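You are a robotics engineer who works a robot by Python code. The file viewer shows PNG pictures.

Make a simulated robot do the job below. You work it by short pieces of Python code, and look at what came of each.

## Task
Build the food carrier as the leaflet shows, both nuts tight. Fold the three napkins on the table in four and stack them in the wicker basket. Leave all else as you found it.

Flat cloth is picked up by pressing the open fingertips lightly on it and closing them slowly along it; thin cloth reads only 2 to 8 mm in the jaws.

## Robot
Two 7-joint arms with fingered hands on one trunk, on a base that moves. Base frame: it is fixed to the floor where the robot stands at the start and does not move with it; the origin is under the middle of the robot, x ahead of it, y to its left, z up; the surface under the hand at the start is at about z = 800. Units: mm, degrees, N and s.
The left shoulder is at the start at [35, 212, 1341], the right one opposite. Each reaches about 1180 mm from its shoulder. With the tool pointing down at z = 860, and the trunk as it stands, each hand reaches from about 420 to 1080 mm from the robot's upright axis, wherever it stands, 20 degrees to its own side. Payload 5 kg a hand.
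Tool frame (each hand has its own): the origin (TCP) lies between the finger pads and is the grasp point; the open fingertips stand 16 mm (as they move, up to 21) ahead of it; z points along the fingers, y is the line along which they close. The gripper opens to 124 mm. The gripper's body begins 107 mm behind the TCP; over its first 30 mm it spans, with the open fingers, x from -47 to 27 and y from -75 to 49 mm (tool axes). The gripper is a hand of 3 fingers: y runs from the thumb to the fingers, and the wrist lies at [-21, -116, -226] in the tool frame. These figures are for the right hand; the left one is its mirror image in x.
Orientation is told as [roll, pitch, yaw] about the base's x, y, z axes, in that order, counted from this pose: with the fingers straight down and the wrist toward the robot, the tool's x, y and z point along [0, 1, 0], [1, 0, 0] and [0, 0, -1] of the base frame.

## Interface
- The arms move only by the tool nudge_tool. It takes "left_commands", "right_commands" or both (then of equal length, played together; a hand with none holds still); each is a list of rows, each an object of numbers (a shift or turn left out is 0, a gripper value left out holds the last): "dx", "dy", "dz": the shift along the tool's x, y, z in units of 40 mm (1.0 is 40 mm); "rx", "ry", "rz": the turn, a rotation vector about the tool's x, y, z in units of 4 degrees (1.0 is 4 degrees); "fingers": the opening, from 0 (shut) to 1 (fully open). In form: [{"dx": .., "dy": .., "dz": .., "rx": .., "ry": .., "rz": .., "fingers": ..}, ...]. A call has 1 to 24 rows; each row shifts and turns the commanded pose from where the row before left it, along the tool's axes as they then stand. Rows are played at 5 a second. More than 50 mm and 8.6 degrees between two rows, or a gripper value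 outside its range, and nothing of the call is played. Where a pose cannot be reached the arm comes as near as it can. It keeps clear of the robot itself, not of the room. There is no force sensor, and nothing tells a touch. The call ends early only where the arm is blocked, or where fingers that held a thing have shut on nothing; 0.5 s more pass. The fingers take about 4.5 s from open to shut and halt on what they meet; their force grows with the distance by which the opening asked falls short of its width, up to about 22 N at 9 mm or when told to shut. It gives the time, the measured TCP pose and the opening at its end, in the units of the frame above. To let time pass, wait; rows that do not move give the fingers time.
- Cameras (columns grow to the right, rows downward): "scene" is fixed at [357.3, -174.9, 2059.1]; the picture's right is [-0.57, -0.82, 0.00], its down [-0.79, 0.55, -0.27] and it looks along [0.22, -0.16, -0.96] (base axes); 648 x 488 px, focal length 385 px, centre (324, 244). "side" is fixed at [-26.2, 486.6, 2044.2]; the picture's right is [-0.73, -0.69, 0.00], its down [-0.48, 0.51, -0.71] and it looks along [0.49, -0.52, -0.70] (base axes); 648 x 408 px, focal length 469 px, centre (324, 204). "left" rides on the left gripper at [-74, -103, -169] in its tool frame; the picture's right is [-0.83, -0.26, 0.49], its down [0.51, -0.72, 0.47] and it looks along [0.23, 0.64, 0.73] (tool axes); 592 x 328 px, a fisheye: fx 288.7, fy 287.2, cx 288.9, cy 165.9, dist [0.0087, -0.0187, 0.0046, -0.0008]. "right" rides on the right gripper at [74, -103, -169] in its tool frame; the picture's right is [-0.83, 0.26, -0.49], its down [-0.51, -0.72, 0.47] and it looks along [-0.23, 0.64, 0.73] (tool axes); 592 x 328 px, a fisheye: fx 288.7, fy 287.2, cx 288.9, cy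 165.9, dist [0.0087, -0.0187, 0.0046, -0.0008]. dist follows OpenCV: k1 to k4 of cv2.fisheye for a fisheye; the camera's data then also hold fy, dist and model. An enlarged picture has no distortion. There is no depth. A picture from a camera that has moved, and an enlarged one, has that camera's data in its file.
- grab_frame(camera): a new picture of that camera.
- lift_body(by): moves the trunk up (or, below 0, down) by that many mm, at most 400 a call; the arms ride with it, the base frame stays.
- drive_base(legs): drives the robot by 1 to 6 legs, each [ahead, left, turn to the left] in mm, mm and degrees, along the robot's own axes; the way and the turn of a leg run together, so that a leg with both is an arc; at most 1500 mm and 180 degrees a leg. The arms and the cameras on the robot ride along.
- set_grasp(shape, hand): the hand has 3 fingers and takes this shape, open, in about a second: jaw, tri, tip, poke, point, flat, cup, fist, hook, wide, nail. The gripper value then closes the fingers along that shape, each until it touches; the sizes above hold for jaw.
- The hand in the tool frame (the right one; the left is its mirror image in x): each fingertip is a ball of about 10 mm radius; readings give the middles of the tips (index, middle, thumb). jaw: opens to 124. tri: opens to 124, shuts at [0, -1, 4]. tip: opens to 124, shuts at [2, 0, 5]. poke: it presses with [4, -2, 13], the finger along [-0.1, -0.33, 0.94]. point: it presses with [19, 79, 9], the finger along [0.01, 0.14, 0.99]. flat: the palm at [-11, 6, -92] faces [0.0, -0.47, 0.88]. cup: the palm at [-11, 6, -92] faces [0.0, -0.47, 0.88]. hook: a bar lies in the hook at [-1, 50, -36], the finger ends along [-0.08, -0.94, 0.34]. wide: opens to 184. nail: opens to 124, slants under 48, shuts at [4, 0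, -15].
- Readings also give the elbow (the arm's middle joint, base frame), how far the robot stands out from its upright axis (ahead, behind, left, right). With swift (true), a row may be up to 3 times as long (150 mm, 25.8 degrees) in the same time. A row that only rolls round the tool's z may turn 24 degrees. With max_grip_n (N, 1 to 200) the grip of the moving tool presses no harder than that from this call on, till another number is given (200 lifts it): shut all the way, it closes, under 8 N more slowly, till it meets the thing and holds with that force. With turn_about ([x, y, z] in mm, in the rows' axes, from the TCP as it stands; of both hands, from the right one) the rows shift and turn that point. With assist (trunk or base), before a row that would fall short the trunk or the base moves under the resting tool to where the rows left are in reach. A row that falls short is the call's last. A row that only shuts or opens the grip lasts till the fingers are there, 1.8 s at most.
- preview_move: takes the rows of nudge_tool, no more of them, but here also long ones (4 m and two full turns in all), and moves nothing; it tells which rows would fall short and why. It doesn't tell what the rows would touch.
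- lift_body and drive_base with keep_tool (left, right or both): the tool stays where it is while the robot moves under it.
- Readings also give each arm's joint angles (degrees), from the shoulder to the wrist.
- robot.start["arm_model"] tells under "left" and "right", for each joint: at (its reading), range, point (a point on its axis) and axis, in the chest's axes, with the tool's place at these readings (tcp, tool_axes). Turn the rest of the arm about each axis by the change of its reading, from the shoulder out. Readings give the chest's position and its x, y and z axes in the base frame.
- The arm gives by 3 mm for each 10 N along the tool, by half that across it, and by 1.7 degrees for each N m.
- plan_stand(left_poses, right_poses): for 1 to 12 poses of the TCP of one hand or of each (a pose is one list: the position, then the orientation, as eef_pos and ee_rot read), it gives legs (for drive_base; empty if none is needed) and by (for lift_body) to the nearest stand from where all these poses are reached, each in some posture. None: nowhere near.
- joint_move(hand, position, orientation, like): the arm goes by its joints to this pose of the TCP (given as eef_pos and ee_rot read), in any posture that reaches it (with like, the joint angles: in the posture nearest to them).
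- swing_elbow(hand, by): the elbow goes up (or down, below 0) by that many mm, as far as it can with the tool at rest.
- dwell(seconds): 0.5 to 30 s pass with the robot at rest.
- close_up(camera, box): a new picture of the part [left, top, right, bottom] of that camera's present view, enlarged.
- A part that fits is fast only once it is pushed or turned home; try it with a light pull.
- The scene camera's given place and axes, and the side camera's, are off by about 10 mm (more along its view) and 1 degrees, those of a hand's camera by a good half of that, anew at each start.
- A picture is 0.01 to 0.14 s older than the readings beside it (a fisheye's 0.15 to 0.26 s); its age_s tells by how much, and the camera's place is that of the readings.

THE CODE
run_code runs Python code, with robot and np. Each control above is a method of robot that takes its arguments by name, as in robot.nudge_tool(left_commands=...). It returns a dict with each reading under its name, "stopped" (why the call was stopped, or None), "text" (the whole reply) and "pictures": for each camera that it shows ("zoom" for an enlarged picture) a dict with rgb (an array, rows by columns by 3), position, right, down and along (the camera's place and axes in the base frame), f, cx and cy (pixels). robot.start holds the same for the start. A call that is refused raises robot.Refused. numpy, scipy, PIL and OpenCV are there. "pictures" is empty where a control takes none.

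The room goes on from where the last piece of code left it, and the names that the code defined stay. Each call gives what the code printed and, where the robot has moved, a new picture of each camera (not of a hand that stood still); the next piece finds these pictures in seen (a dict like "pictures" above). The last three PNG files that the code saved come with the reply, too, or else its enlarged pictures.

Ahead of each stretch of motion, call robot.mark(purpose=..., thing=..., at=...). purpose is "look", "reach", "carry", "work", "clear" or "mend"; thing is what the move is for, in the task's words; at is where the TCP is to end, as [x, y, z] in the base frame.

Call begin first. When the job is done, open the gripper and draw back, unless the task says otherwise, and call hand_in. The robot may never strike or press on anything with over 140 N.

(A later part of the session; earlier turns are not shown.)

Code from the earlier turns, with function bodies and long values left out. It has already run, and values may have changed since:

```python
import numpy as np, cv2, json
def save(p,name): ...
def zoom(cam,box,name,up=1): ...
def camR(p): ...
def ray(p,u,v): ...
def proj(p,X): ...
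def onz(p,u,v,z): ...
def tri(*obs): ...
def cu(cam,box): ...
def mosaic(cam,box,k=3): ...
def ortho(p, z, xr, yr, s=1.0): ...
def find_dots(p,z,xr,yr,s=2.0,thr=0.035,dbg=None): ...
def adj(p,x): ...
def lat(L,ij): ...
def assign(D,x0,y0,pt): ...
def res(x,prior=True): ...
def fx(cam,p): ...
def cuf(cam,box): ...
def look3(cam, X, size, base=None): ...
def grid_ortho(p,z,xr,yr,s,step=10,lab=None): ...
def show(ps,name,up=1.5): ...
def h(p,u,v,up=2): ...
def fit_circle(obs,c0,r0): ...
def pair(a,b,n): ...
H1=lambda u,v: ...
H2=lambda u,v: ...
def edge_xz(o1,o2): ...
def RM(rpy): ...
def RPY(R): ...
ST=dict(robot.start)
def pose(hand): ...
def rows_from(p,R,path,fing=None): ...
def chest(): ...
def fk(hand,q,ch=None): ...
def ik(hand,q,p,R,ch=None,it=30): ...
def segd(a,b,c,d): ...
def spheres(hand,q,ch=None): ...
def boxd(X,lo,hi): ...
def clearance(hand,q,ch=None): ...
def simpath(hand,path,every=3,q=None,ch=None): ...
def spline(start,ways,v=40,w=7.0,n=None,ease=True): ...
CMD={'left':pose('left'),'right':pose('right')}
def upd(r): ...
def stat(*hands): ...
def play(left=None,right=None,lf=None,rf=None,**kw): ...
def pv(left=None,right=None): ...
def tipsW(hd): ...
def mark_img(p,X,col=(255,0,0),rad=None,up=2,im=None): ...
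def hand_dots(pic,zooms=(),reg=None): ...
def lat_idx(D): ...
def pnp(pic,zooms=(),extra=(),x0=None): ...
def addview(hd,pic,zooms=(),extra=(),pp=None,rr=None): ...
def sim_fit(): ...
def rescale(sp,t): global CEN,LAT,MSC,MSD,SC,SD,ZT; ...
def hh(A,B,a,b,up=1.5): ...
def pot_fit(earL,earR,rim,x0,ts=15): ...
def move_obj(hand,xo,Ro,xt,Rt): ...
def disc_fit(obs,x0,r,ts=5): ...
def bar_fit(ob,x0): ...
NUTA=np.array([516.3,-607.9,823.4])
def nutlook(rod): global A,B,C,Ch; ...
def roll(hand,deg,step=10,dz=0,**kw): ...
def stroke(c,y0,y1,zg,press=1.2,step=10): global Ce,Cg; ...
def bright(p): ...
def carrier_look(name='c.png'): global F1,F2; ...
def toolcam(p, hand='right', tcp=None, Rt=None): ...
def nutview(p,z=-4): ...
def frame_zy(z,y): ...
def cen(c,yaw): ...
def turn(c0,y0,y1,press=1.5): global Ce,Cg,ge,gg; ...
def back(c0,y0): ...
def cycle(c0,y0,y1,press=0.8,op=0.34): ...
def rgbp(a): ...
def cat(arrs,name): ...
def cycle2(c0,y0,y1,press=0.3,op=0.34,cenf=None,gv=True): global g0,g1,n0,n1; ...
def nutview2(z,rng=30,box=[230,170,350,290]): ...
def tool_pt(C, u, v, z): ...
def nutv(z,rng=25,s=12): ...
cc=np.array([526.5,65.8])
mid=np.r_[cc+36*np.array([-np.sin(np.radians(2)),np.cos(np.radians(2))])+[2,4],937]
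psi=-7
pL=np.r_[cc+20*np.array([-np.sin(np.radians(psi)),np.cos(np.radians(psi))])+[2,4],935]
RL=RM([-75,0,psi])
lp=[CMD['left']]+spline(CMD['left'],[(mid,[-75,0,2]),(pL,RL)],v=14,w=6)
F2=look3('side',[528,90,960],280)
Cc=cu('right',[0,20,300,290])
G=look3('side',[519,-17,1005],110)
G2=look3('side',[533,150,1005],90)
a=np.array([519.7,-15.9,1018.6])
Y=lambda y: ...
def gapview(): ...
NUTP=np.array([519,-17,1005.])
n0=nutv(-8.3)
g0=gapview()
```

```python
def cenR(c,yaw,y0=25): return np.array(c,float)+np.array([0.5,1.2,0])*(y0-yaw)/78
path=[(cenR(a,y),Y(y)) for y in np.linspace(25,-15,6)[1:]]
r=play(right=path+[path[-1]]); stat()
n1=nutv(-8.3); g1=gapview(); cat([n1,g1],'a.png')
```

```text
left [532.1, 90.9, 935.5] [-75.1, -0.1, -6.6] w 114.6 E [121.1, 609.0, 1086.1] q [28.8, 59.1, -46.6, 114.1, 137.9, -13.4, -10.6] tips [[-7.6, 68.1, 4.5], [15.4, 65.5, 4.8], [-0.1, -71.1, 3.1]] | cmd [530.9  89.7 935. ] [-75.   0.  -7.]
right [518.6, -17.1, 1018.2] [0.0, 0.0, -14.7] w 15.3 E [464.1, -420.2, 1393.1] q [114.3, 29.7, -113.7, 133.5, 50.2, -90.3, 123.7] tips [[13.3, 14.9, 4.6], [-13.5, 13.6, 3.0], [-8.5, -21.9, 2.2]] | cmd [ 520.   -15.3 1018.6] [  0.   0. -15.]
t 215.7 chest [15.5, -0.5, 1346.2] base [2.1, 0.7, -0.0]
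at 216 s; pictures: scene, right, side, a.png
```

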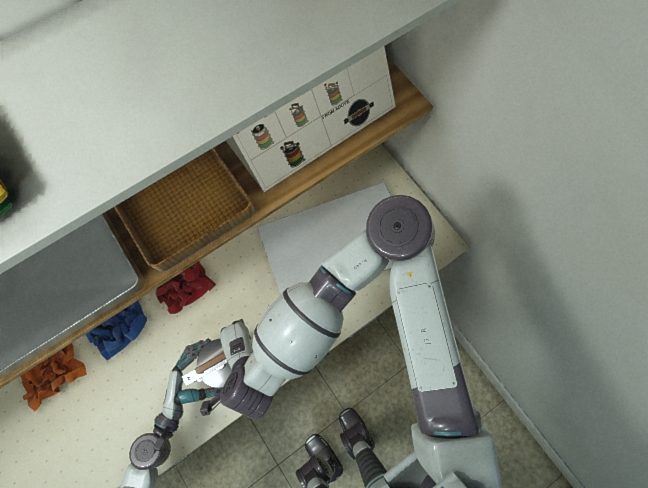

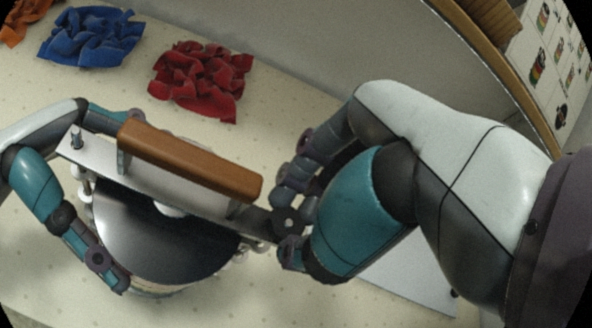

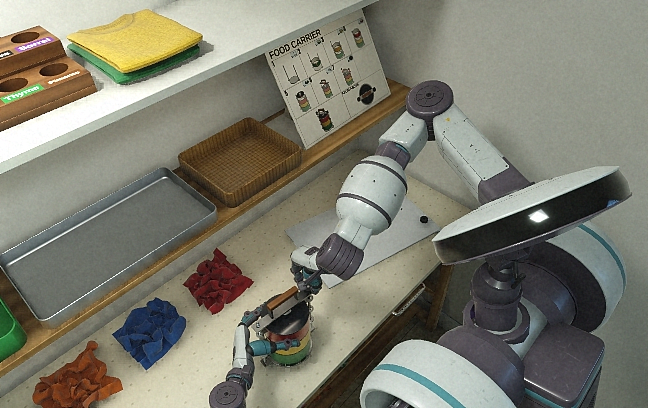

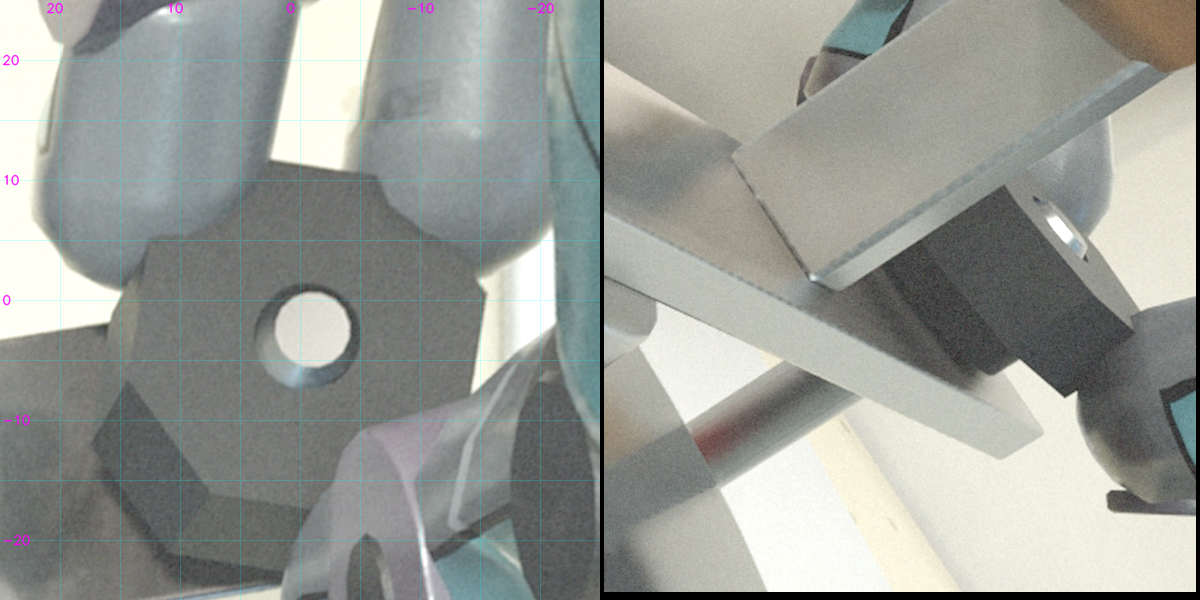

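```python
print(NUTA)
A=look3('scene',NUTA,70); B=look3('side',NUTA,70)
show([mark_img(A,np.array([NUTA]),up=1),mark_img(B,np.array([NUTA]),up=1)],'a.png',1)
p0=CMD['right'][0]
hov=np.array([NUTA[0],NUTA[1],838.])
ways=[(p0+[0,-3,25],[0,0,-15]),([518,-90,1060],[0,0,-15]),([516,-450,940],[0,0,-14.4]),([516.3,-600,862],[0,0,-14.4]),(hov,[0,0,-14.4])]
path=spline(CMD['right'],ways,v=45,w=7); print(len(path)); pv(right=path); qn=simpath('right',path,2)
```

```text
[ 516.3 -607.9  823.4]
17
every row is in reach
right fingertips at the last pose, as now bent (base frame): [[534.0, -600.0, 833.0], [527.0, -625.0, 835.0], [493.0, -611.0, 836.0]]
0 [ 520.  -17. 1040.] err 0 q [ 116.   30. -112.  134.   53.  -91.  123.] E [ 460. -424. 1407.] [(101, 'rodR', 'hand'), (159, 'shelf', 'hand')]
2 [ 518.  -96. 1060.] err 0 q [ 120.   42. -114.  139.   52.  -88.  116.] E [ 404. -509. 1420.] [(148, 'rodR', 'hand'), (161, 'shelf', 'hand')]
4 [ 517. -180. 1048.] err 0 q [ 121.   55. -119.  141.   46.  -82.  108.] E [ 327. -588. 1405.] [(132, 'wallR', 'upper'), (162, 'shelf', 'hand')]
6 [ 517. -261. 1023.] err 0 q [ 121.   68. -124.  141.   41.  -75.   98.] E [ 240. -644. 1379.] [(76, 'wallR', 'upper'), (163, 'shelf', 'hand')]
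8 [ 516. -339.  990.] err 0 q [ 121.   79. -127.  137.   37.  -67.   88.] E [ 158. -676. 1353.] [(44, 'wallR', 'upper'), (169, 'shelf', 'hand')]
10 [ 516. -416.  955.] err 0 q [ 120.   87. -130.  132.   35.  -58.   79.] E [  91. -689. 1332.] [(31, 'wallR', 'upper'), (181, 'shelf', 'hand')]
12 [ 516. -495.  923.] err 0 q [ 119.   93. -131.  124.   36.  -49.   69.] E [  44. -691. 1319.] [(29, 'wallR', 'upper'), (193, 'table', 'hand')]
14 [ 516. -572.  888.] err 0 q [ 118.   95. -132.  115.   40.  -39.   61.] E [  24. -691. 1314.] [(29, 'wallR', 'upper'), (158, 'table', 'hand')]
16 [ 516. -608.  838.] err 0 q [ 116.   92. -136.  108.   35.  -31.   66.] E [  47. -691. 1317.] [(29, 'wallR', 'upper'), (108, 'table', 'hand')]
at 216 s; pictures: scene, side, a.png
```

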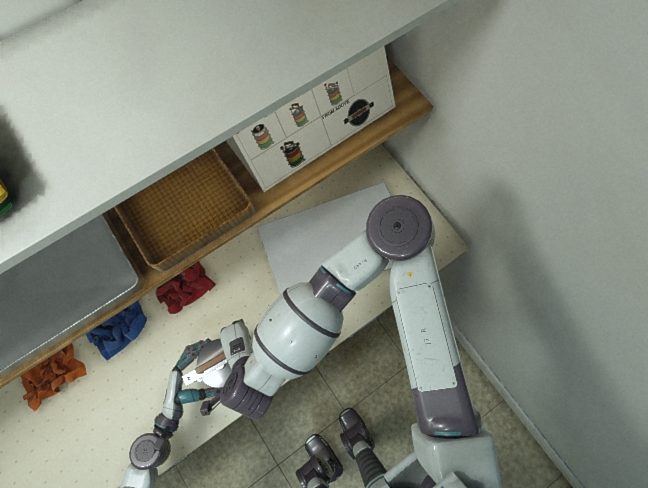

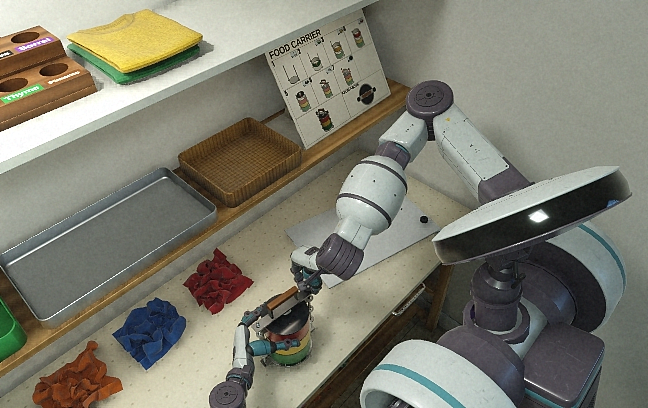

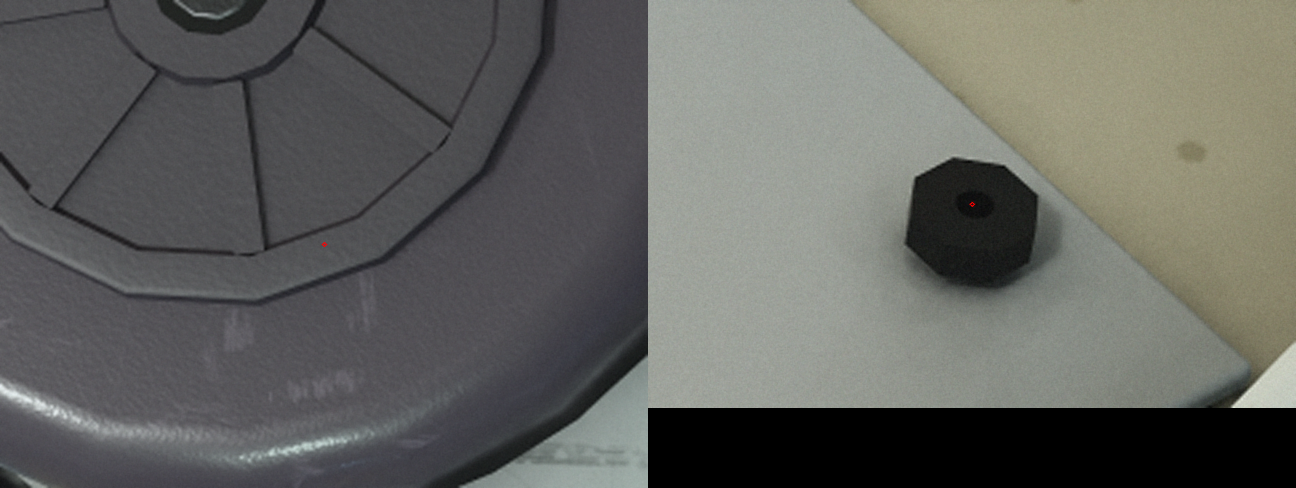

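```python
robot.mark(purpose='reach',thing='second nut',at=hov.tolist())
full=[CMD['right']]+[(p0+[0,-1,10],CMD['right'][1])]+path+[path[-1]]
r=play(right=full,rf=[0.36]); stat('right')
cat([nutv(823.4-ST['right_eef_pos'][2])],'a.png')
B=look3('side',NUTA,110); show([B],'b.png',1)
```

```text
right [516.1, -608.3, 838.6] [0.2, 0.1, -14.2] w 45.6 E [48.0, -691.0, 1319.2] q [102.6, 92.0, -123.4, 107.9, 36.1, -30.3, 65.6] tips [[12.0, 32.2, 4.8], [-12.3, 32.7, 4.9], [-0.5, -34.3, 4.1]] | cmd [ 516.3 -607.9  838. ] [  0.    0.  -14.4]
t 221.1 chest [16.5, 0.6, 1345.2] base [2.2, 0.7, -0.0]
at 221 s; pictures: scene, right, side, a.png, b.png
```

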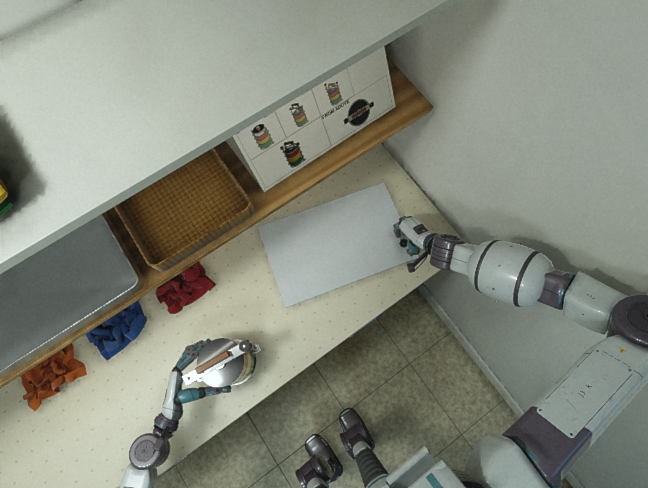

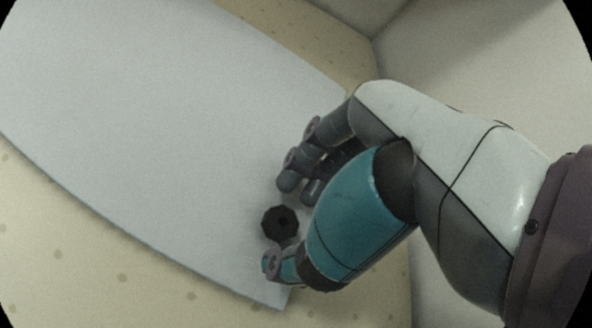

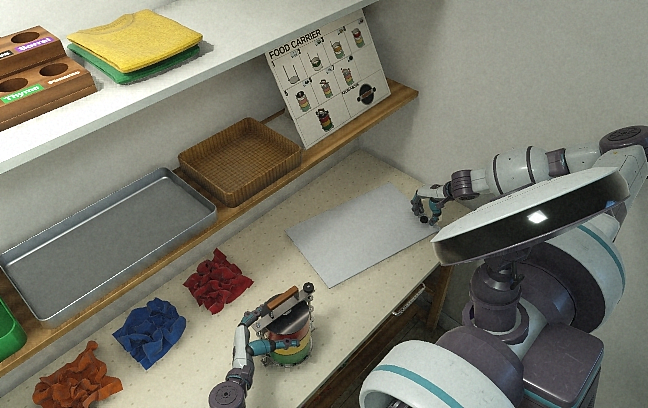

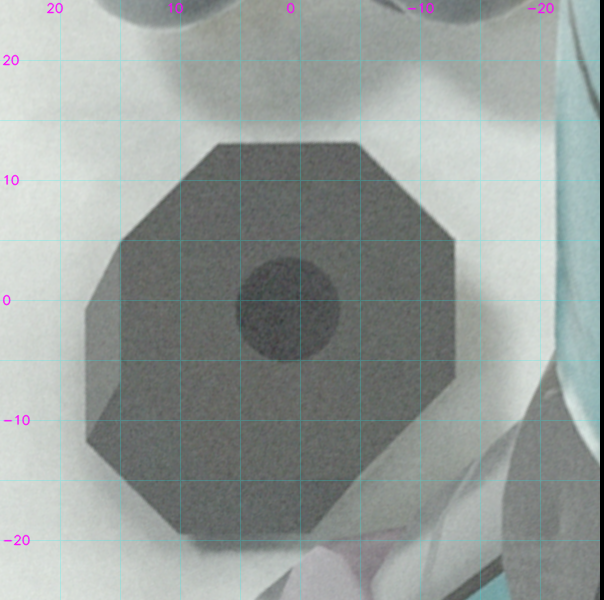

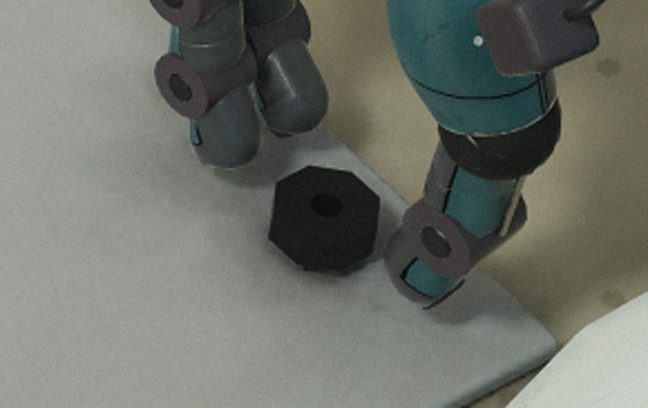

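```python
p,R=CMD['right']; g=p+R@np.array([1,0.5,0]); g[2]=826.3
r=play(right=[(g,R),(g,R)],rf=[None,0.05],max_grip_n=14); stat('right')
cat([nutv(-3.8)],'a.png')
G2=look3('side',[533,150,1005],90); A2=look3('scene',[533,150,1005],90); G=look3('side',[519,-17,1005],90); A1=look3('scene',[519,-17,1005],90)
show([A2,G2],'b.png',1.5); show([A1,G],'c.png',1.5)
```

```text
right [517.3, -608.0, 827.5] [0.2, 0.0, -14.2] w 19.7 E [57.0, -691.0, 1318.0] q [101.7, 90.9, -123.9, 107.0, 33.8, -29.3, 68.4] tips [[12.3, 18.0, 5.0], [-11.4, 18.1, 5.3], [0.1, -21.7, 3.0]] | cmd [ 517.  -607.1  826.3] [  0.    0.  -14.4]
t 223.5 chest [16.6, 0.6, 1345.2] base [2.2, 0.7, -0.0]
at 224 s; pictures: scene, right, side, a.png, b.png, c.png
```

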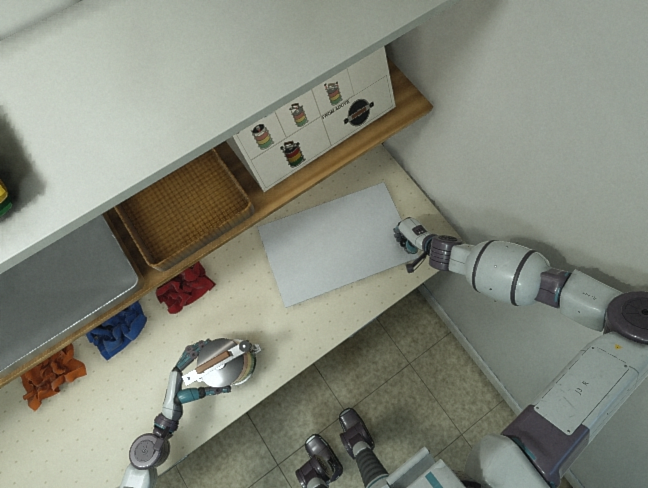

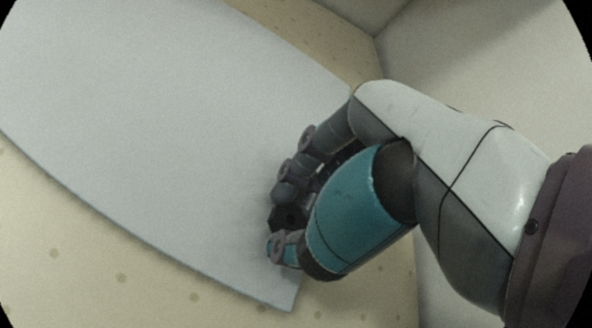

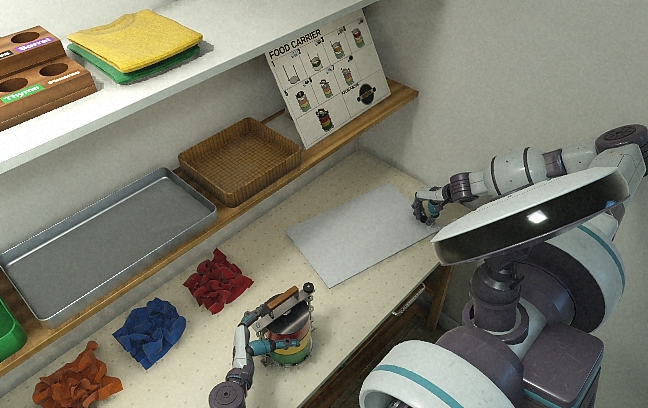

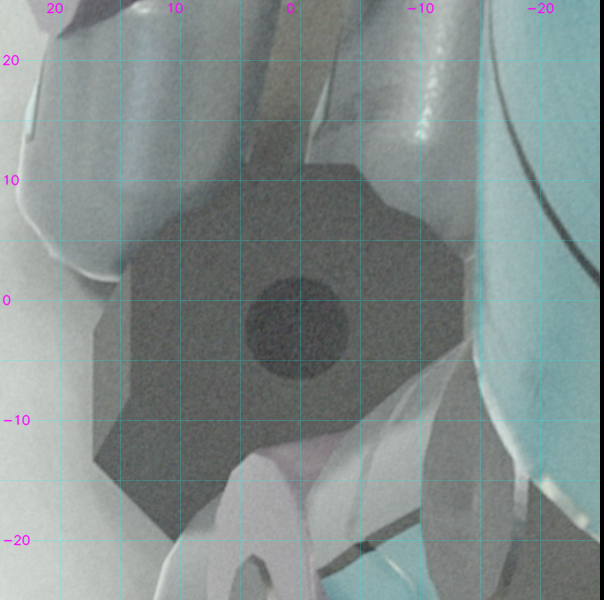

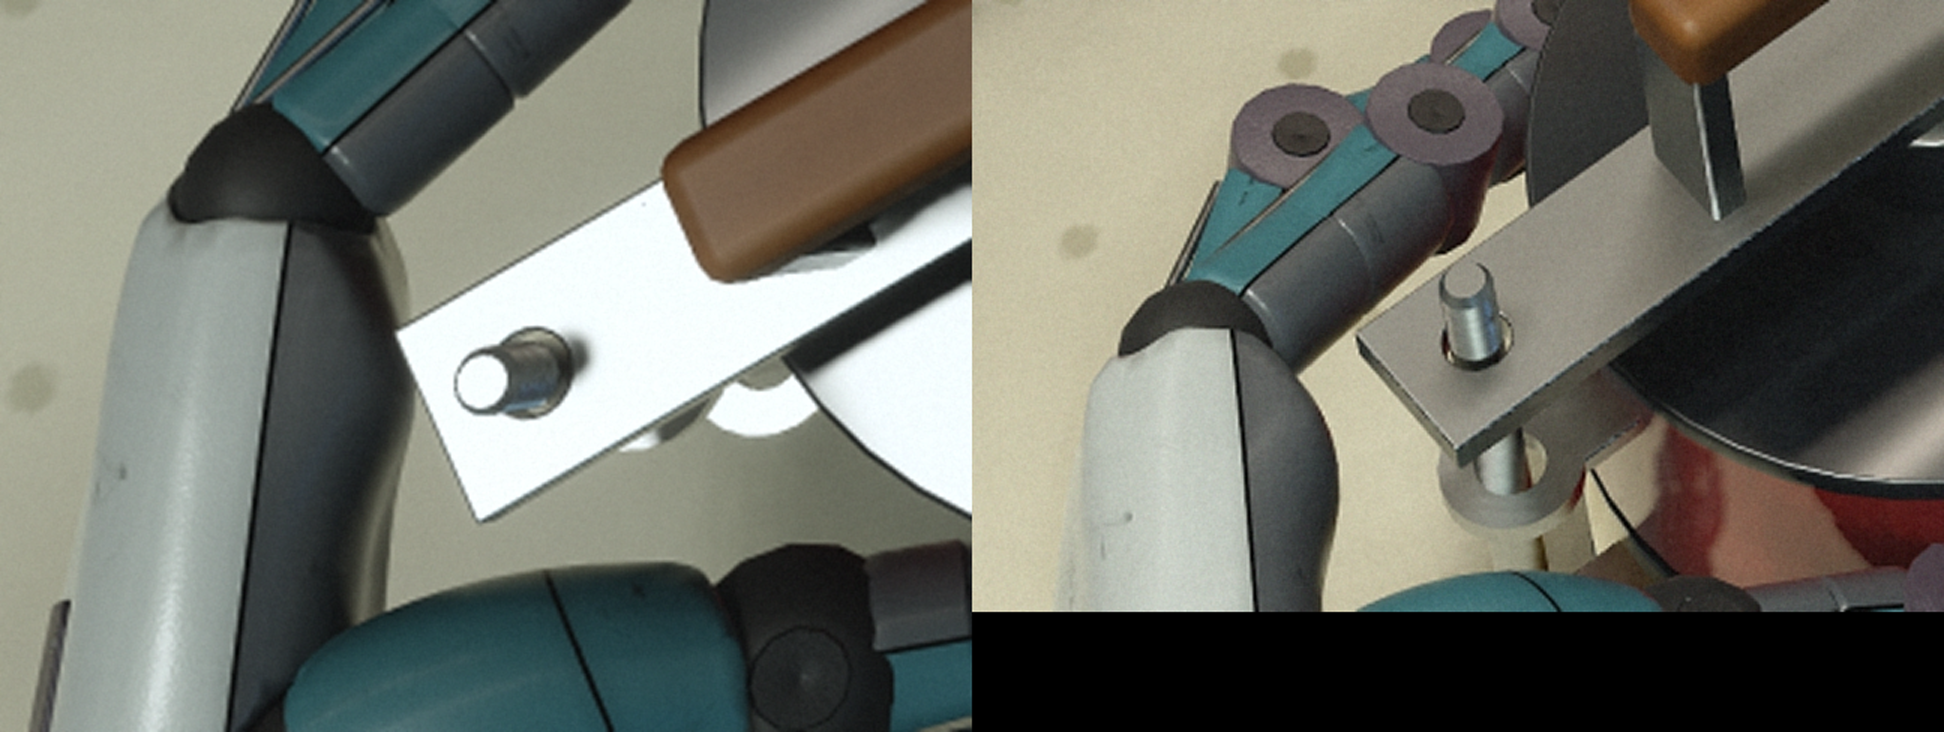

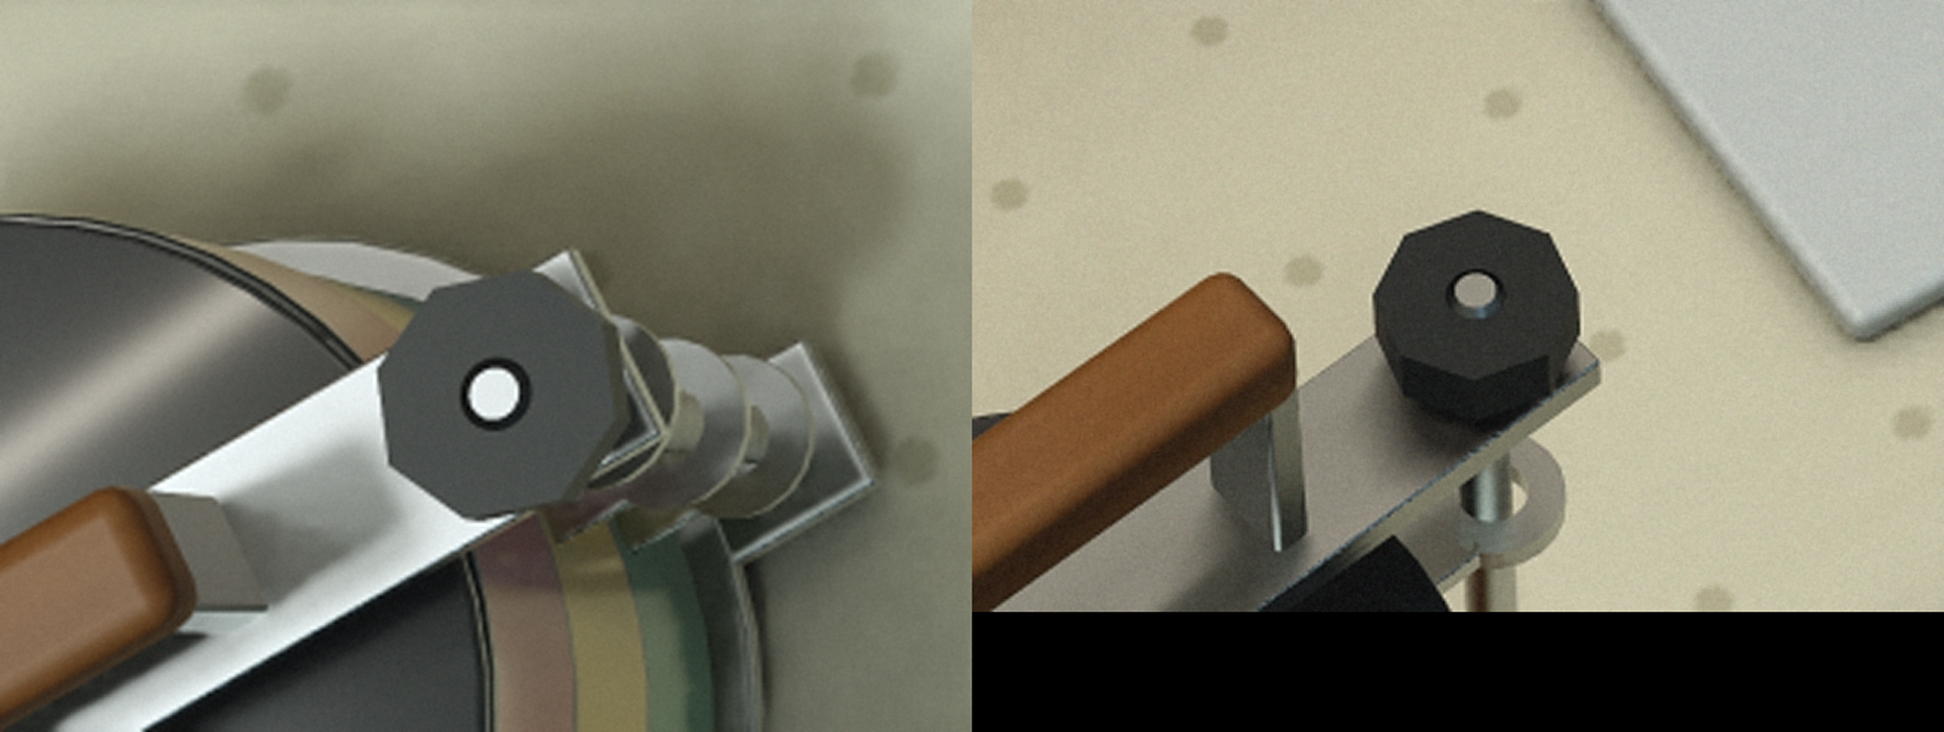

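```python
tL2,e1=hh(A2,G2,(481,381),(1466,279)); tR2,e2=hh(A1,G,(494,394),(1475,289)); print(tL2,e1,tR2,e2, np.degrees(np.arctan2(-(tL2-tR2)[0],(tL2-tR2)[1])))
y0=45
hovL=np.r_[tL2[:2]+2.3*np.array([np.cos(np.radians(y0)),np.sin(np.radians(y0))]),1042]
p0=CMD['right'][0]
ways=[(p0+[0,0,35],[0,0,-14.4]),([520,-330,1040],[0,0,10]),([527,0,1092],[0,0,36]),(hovL+[0,-12,38],[0,0,y0]),(hovL,[0,0,y0])]
path=spline(CMD['right'],ways,v=45,w=7); print(len(path)); pv(right=path); qn=simpath('right',path,3)
st=[(hovL-[0,0,23],Y(y)) for y in np.linspace(45,-38,11)]
q2=simpath('right',st,2,q=qn)
```

```text
[ 530.81  148.81 1013.57] [0.3, 0.3] [ 514.8  -17.  1013.1] [0.3, 0.3] -5.515233520990844
21
every row is in reach
right fingertips at the last pose, as now bent (base frame): [[536.0, 171.0, 1037.0], [553.0, 154.0, 1037.0], [517.0, 134.0, 1039.0]]
0 [ 517. -607.  849.] err 0 q [ 103.   93. -122.  109.   37.  -32.   64.] E [  43. -690. 1321.] [(30, 'wallR', 'upper'), (119, 'table', 'hand')]
3 [ 518. -536.  954.] err 0 q [ 107.   97. -113.  120.   52.  -41.   44.] E [   7. -690. 1325.] [(30, 'wallR', 'upper'), (177, 'shelf', 'hand')]
6 [ 519. -415. 1013.] err 0 q [ 110.   93. -110.  131.   53.  -51.   47.] E [  48. -691. 1329.] [(29, 'wallR', 'upper'), (159, 'shelf', 'hand')]
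9 [ 521. -287. 1051.] err 0 q [ 112.   81. -107.  137.   54.  -57.   54.] E [ 142. -679. 1342.] [(41, 'wallR', 'upper'), (153, 'shelf', 'hand')]
12 [ 523. -155. 1078.] err 0 q [ 114.   65. -105.  139.   55.  -61.   60.] E [ 267. -631. 1363.] [(89, 'wallR', 'upper'), (150, 'shelf', 'hand')]
15 [ 526.  -21. 1092.] err 0 q [ 113.   47. -102.  135.   56.  -62.   63.] E [ 384. -539. 1381.] [(148, 'shelf', 'hand'), (151, 'rodR', 'hand')]
18 [ 532.  113. 1086.] err 0 q [ 112.   30. -100.  126.   57.  -61.   64.] E [ 466. -419. 1381.] [(141, 'shelf', 'hand'), (150, 'tray', 'hand')]
20 [ 532.  150. 1042.] err 0 q [ 108.   25. -102.  122.   52.  -59.   65.] E [ 484. -381. 1352.] [(104, 'rodL', 'hand'), (139, 'shelf', 'hand')]
0 [ 532.  150. 1019.] err 0 q [ 106.   25. -103.  121.   50.  -59.   65.] E [ 485. -379. 1337.] [(81, 'rodL', 'hand'), (130, 'rodR', 'hand')]
2 [ 532.  150. 1019.] err 0 q [ 105.   22. -102.  123.   45.  -72.   82.] E [ 493. -356. 1325.] [(82, 'rodL', 'hand'), (136, 'rodR', 'hand')]
4 [ 532.  150. 1019.] err 0 q [ 103.   18. -101.  122.   45.  -85.   98.] E [ 501. -325. 1314.] [(82, 'rodL', 'hand'), (142, 'rodR', 'hand')]
6 [ 532.  150. 1019.] err 0 q [102.  14. -99. 120.  47. -97. 111.] E [ 507. -291. 1301.] [(81, 'rodL', 'hand'), (140, 'rodR', 'hand')]
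8 [ 532.  150. 1019.] err 0 q [  99.   10.  -97.  116.   51. -108.  125.] E [ 510. -259. 1284.] [(81, 'rodL', 'hand'), (138, 'rodR', 'hand')]
10 [ 532.  150. 1019.] err 0 q [  99.    6.  -96.  111.   58. -115.  139.] E [ 512. -229. 1283.] [(81, 'rodL', 'hand'), (137, 'rodR', 'hand')]
at 224 s; pictures: scene, side
```

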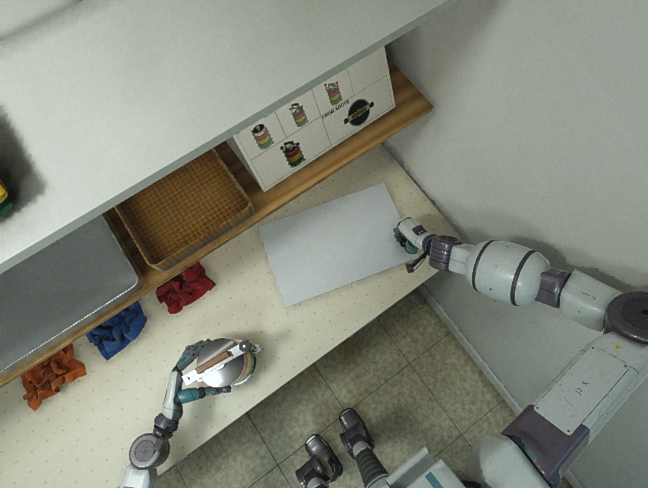

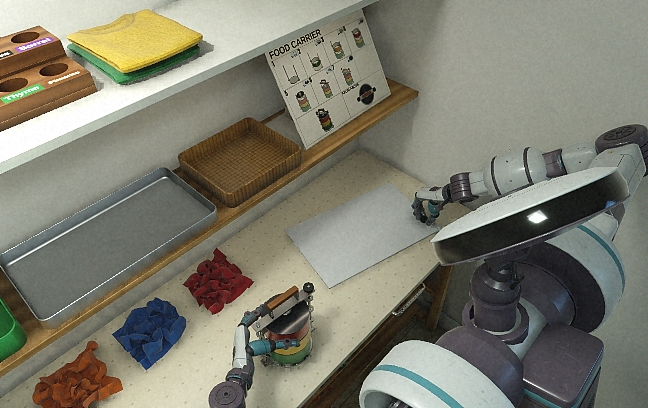

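```python
robot.mark(purpose='carry',thing='second nut',at=hovL.tolist())
r=play(right=path+[path[-1]]); stat('right')
B=look3('side',tL2+[0,0,10],110); C=cu('right',[210,130,370,300])
xx,sg,n,m=pnp(robot.grab_frame(camera='right')['pictures']['right'],(C,)); Ch=adj(C,xx); print(xx,sg,n)
pts=np.array([tL2+[0,0,k] for k in(-16,0,10,24)])
show([mark_img(B,pts,up=1.5),mark_img(Ch,pts,up=1.5)],'a.png',1)
Lc=cu('left',[260,60,360,160]); show([Lc,nutv(-3.8)],'b.png',1)
```

```text
right [531.8, 150.0, 1041.3] [0.0, -0.1, 45.1] w 19.0 E [483.1, -384.1, 1343.0] q [106.5, 25.2, -101.1, 121.9, 51.9, -60.1, 63.7] tips [[12.3, 18.0, 5.0], [-11.4, 18.1, 5.3], [0.4, -21.2, 3.7]] | cmd [ 532.4  150.4 1042. ] [ 0.  0. 45.]
t 228.3 chest [15.5, 0.4, 1346.4] base [2.2, 0.7, -0.0]
[-0.78 -2.66  0.45 -1.09  0.57  0.54] [1.46 1.21 1.29 0.17 0.2  0.05] 27
at 228 s; pictures: scene, right, side, a.png, b.png
```

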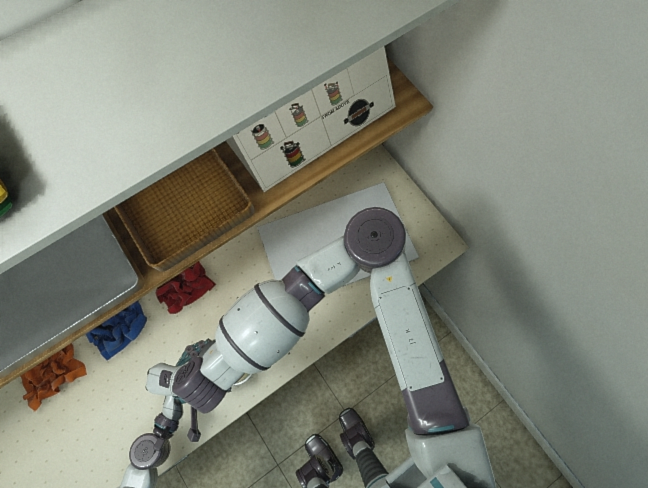

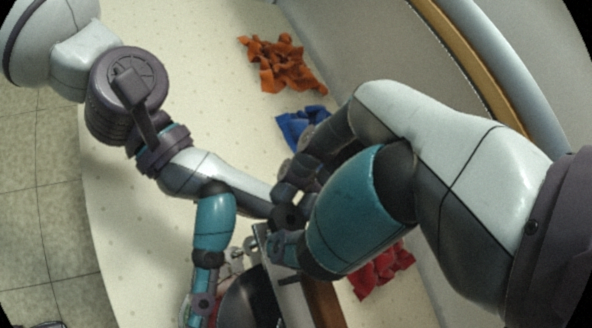

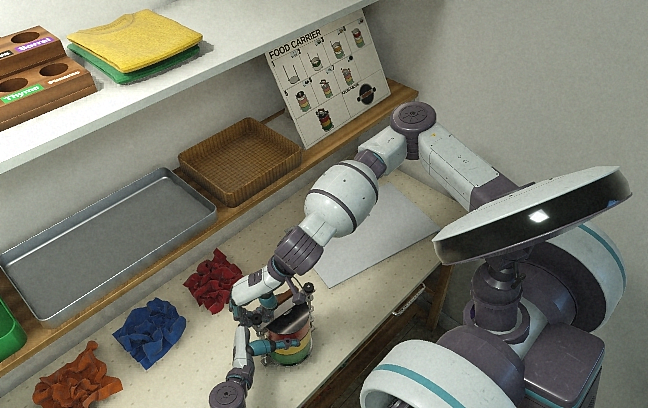

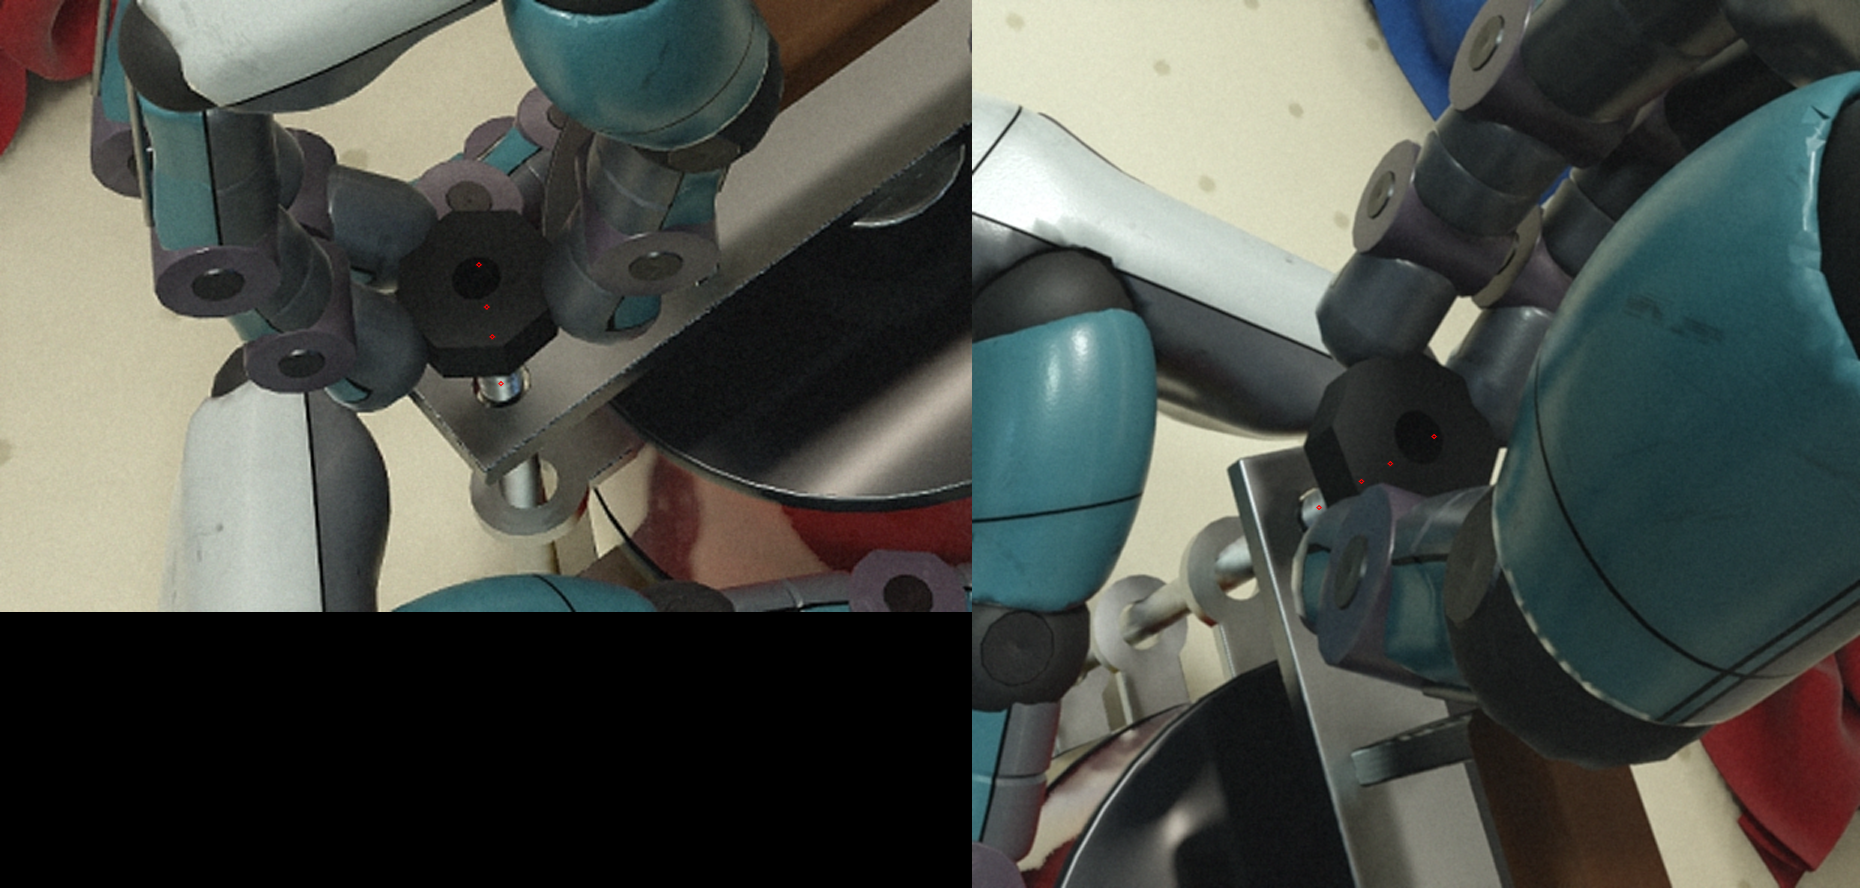

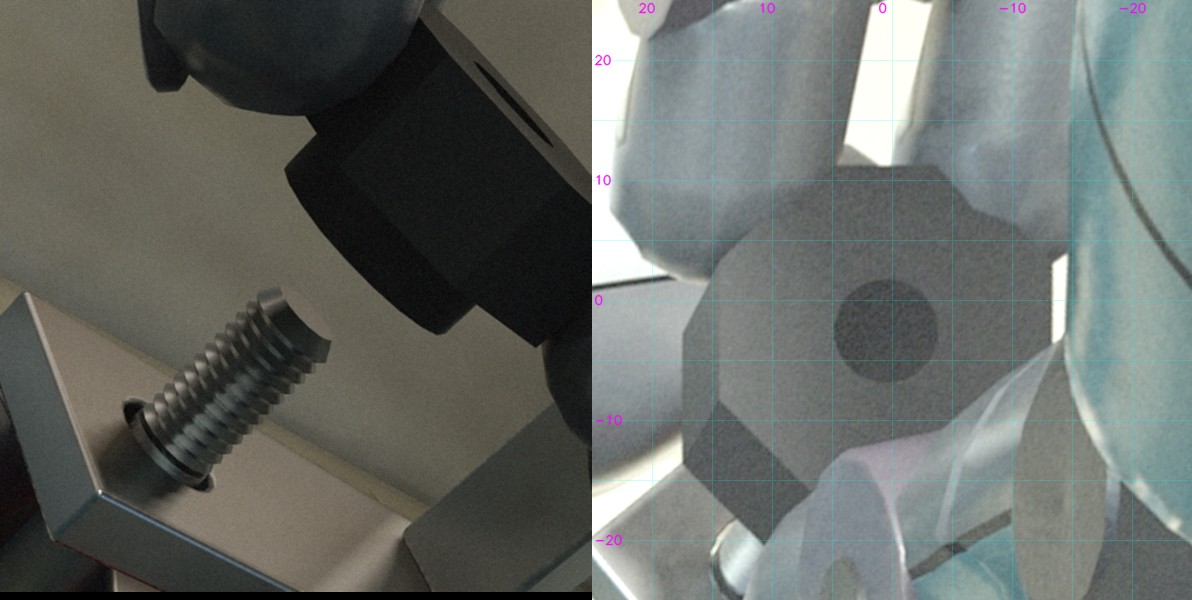

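```python
H,e=hh(B,Ch,(476,277),(1419,437)); print(H,e, 'rod',tL2,'diff',(tL2-H).round(2))
# left cam: rod tip and hole
def off(p,uv,X):
    o,d=ray(p,*uv); v=X-o; return (o+d*(v@d))-X
print(off(Lc,(304,313),tL2),off(Lc,(513,104),H), off(Lc,(168,446),tL2-[0,0,16]))
```

```text
[ 530.73  149.79 1034.31] [0.2, 0.2] rod [ 530.81  148.81 1013.57] diff [  0.08  -0.99 -20.73]
[4.26 2.29 5.2 ] [3.51 2.66 7.62] [4.44 2.02 4.25]
at 228 s; pictures: none, as the robot has not moved
```

```python
p,R=CMD['right']; a=p+[0.1,-1.0,0]
path=[(np.r_[a[:2],z],R) for z in (1038,1034,1030,1025,1020.5,1020.5)]
r=play(right=path); stat()
Lc=cu('left',[260,60,360,160]); show([bright(Lc) if False else np.clip((Lc['rgb']/255.)**0.6*300,0,255).astype(np.uint8),nutv(-5)],'b.png',1)
```

```text
left [531.3, 90.6, 935.1] [-75.1, 0.0, -6.7] w 115.6 E [121.1, 608.8, 1087.0] q [28.8, 59.1, -46.8, 114.2, 137.8, -13.3, -10.6] tips [[-7.5, 69.1, 5.7], [15.4, 65.5, 4.8], [-0.7, -69.2, 2.6]] | cmd [530.9  89.7 935. ] [-75.   0.  -7.]
right [533.5, 148.1, 1021.0] [0.0, -0.1, 45.0] w 19.4 E [482.0, -383.9, 1328.0] q [104.5, 25.3, -101.9, 121.4, 49.6, -59.5, 63.8] tips [[12.3, 18.0, 5.0], [-11.4, 18.1, 5.3], [0.4, -21.2, 3.7]] | cmd [ 532.5  149.4 1020.5] [ 0.  0. 45.]
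t 229.7 chest [15.4, 0.2, 1346.5] base [2.2, 0.7, -0.0]
at 230 s; pictures: scene, right, side, b.png
```

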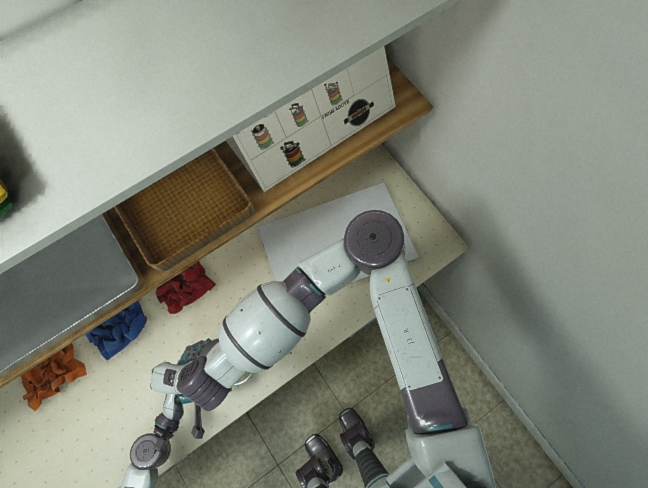

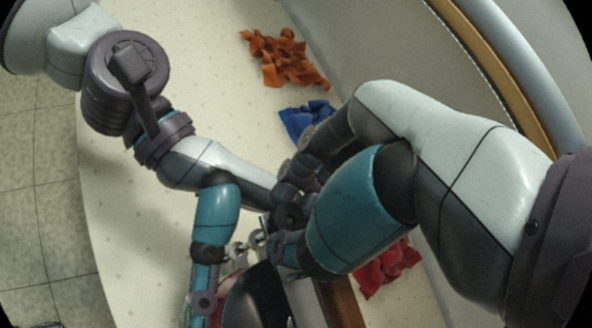

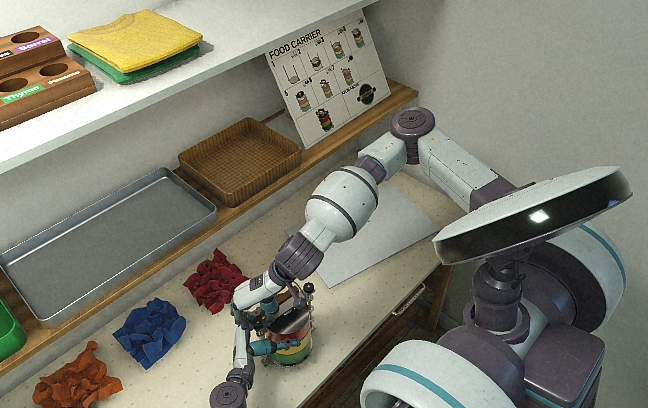

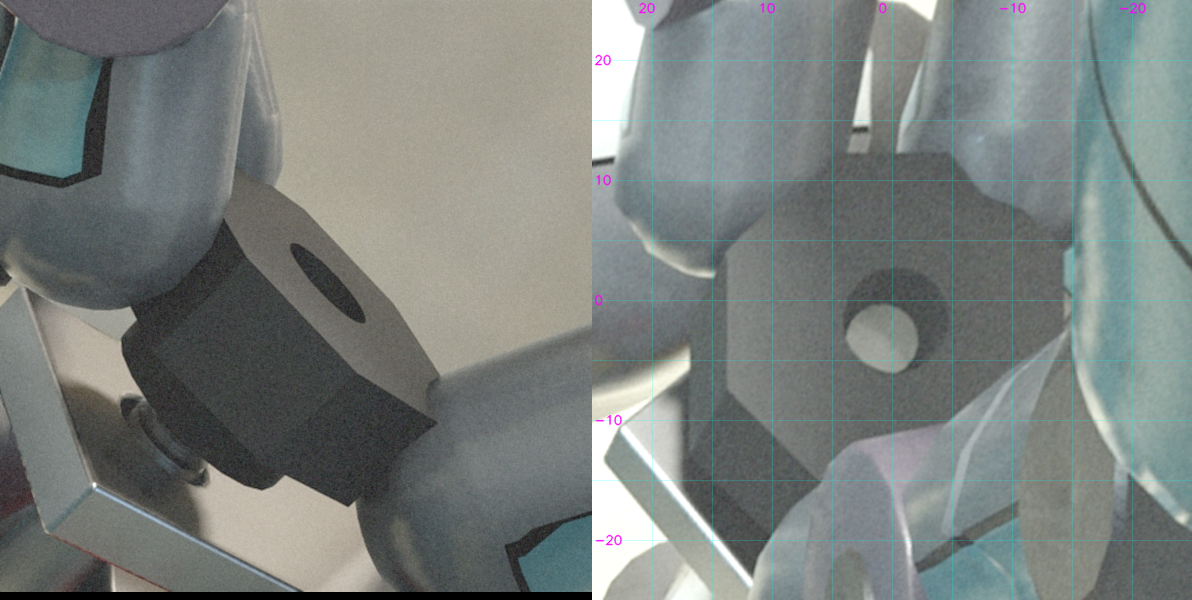

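```python
robot.mark(purpose='work',thing='nut on the left rod',at=[533.9,148.5,1019.5])
N0=np.array([531.4,147.1]); N1=np.array([532.3,149.3]); YA,YB=45,-25
def cenL(z,yaw):
    s=(YA-yaw)/(YA-YB); n=N0+(N1-N0)*s
    return np.r_[n+1.9*np.array([np.cos(np.radians(yaw)),np.sin(np.radians(yaw))]),z]
path=[(cenL(1019.2,y),Y(y)) for y in np.linspace(45,-25,10)]
pv(right=path)
r=play(right=path+[path[-1]]); stat()
def gapL():
    Lc=cu('left',[260,60,360,160]); return np.clip((Lc['rgb']/255.)**0.6*300,0,255).astype(np.uint8)
show([gapL(),nutv(-6)],'b.png',1)
```

```text
every row is in reach
right fingertips at the last pose, as now bent (base frame): [[555.0, 151.0, 1014.0], [545.0, 129.0, 1014.0], [514.0, 158.0, 1016.0]]
left [531.0, 90.2, 935.4] [-75.1, 0.1, -6.9] w 115.9 E [122.0, 608.1, 1087.0] q [28.8, 59.0, -46.9, 113.9, 137.8, -13.7, -10.5] tips [[-7.5, 69.1, 5.7], [15.4, 65.5, 4.8], [-0.7, -69.2, 2.6]] | cmd [530.9  89.7 935. ] [-75.   0.  -7.]
right [533.7, 148.1, 1020.4] [0.3, 0.0, -24.8] w 19.4 E [511.1, -253.1, 1306.1] q [101.6, 9.2, -99.2, 115.1, 54.3, -107.0, 129.2] tips [[12.3, 18.0, 5.0], [-11.4, 18.1, 5.3], [0.4, -21.4, 3.8]] | cmd [ 534.   148.5 1019.2] [  0.   0. -25.]
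t 232.3 chest [14.8, -0.1, 1347.3] base [2.2, 0.7, -0.0]
at 232 s; pictures: scene, right, side, b.png
```

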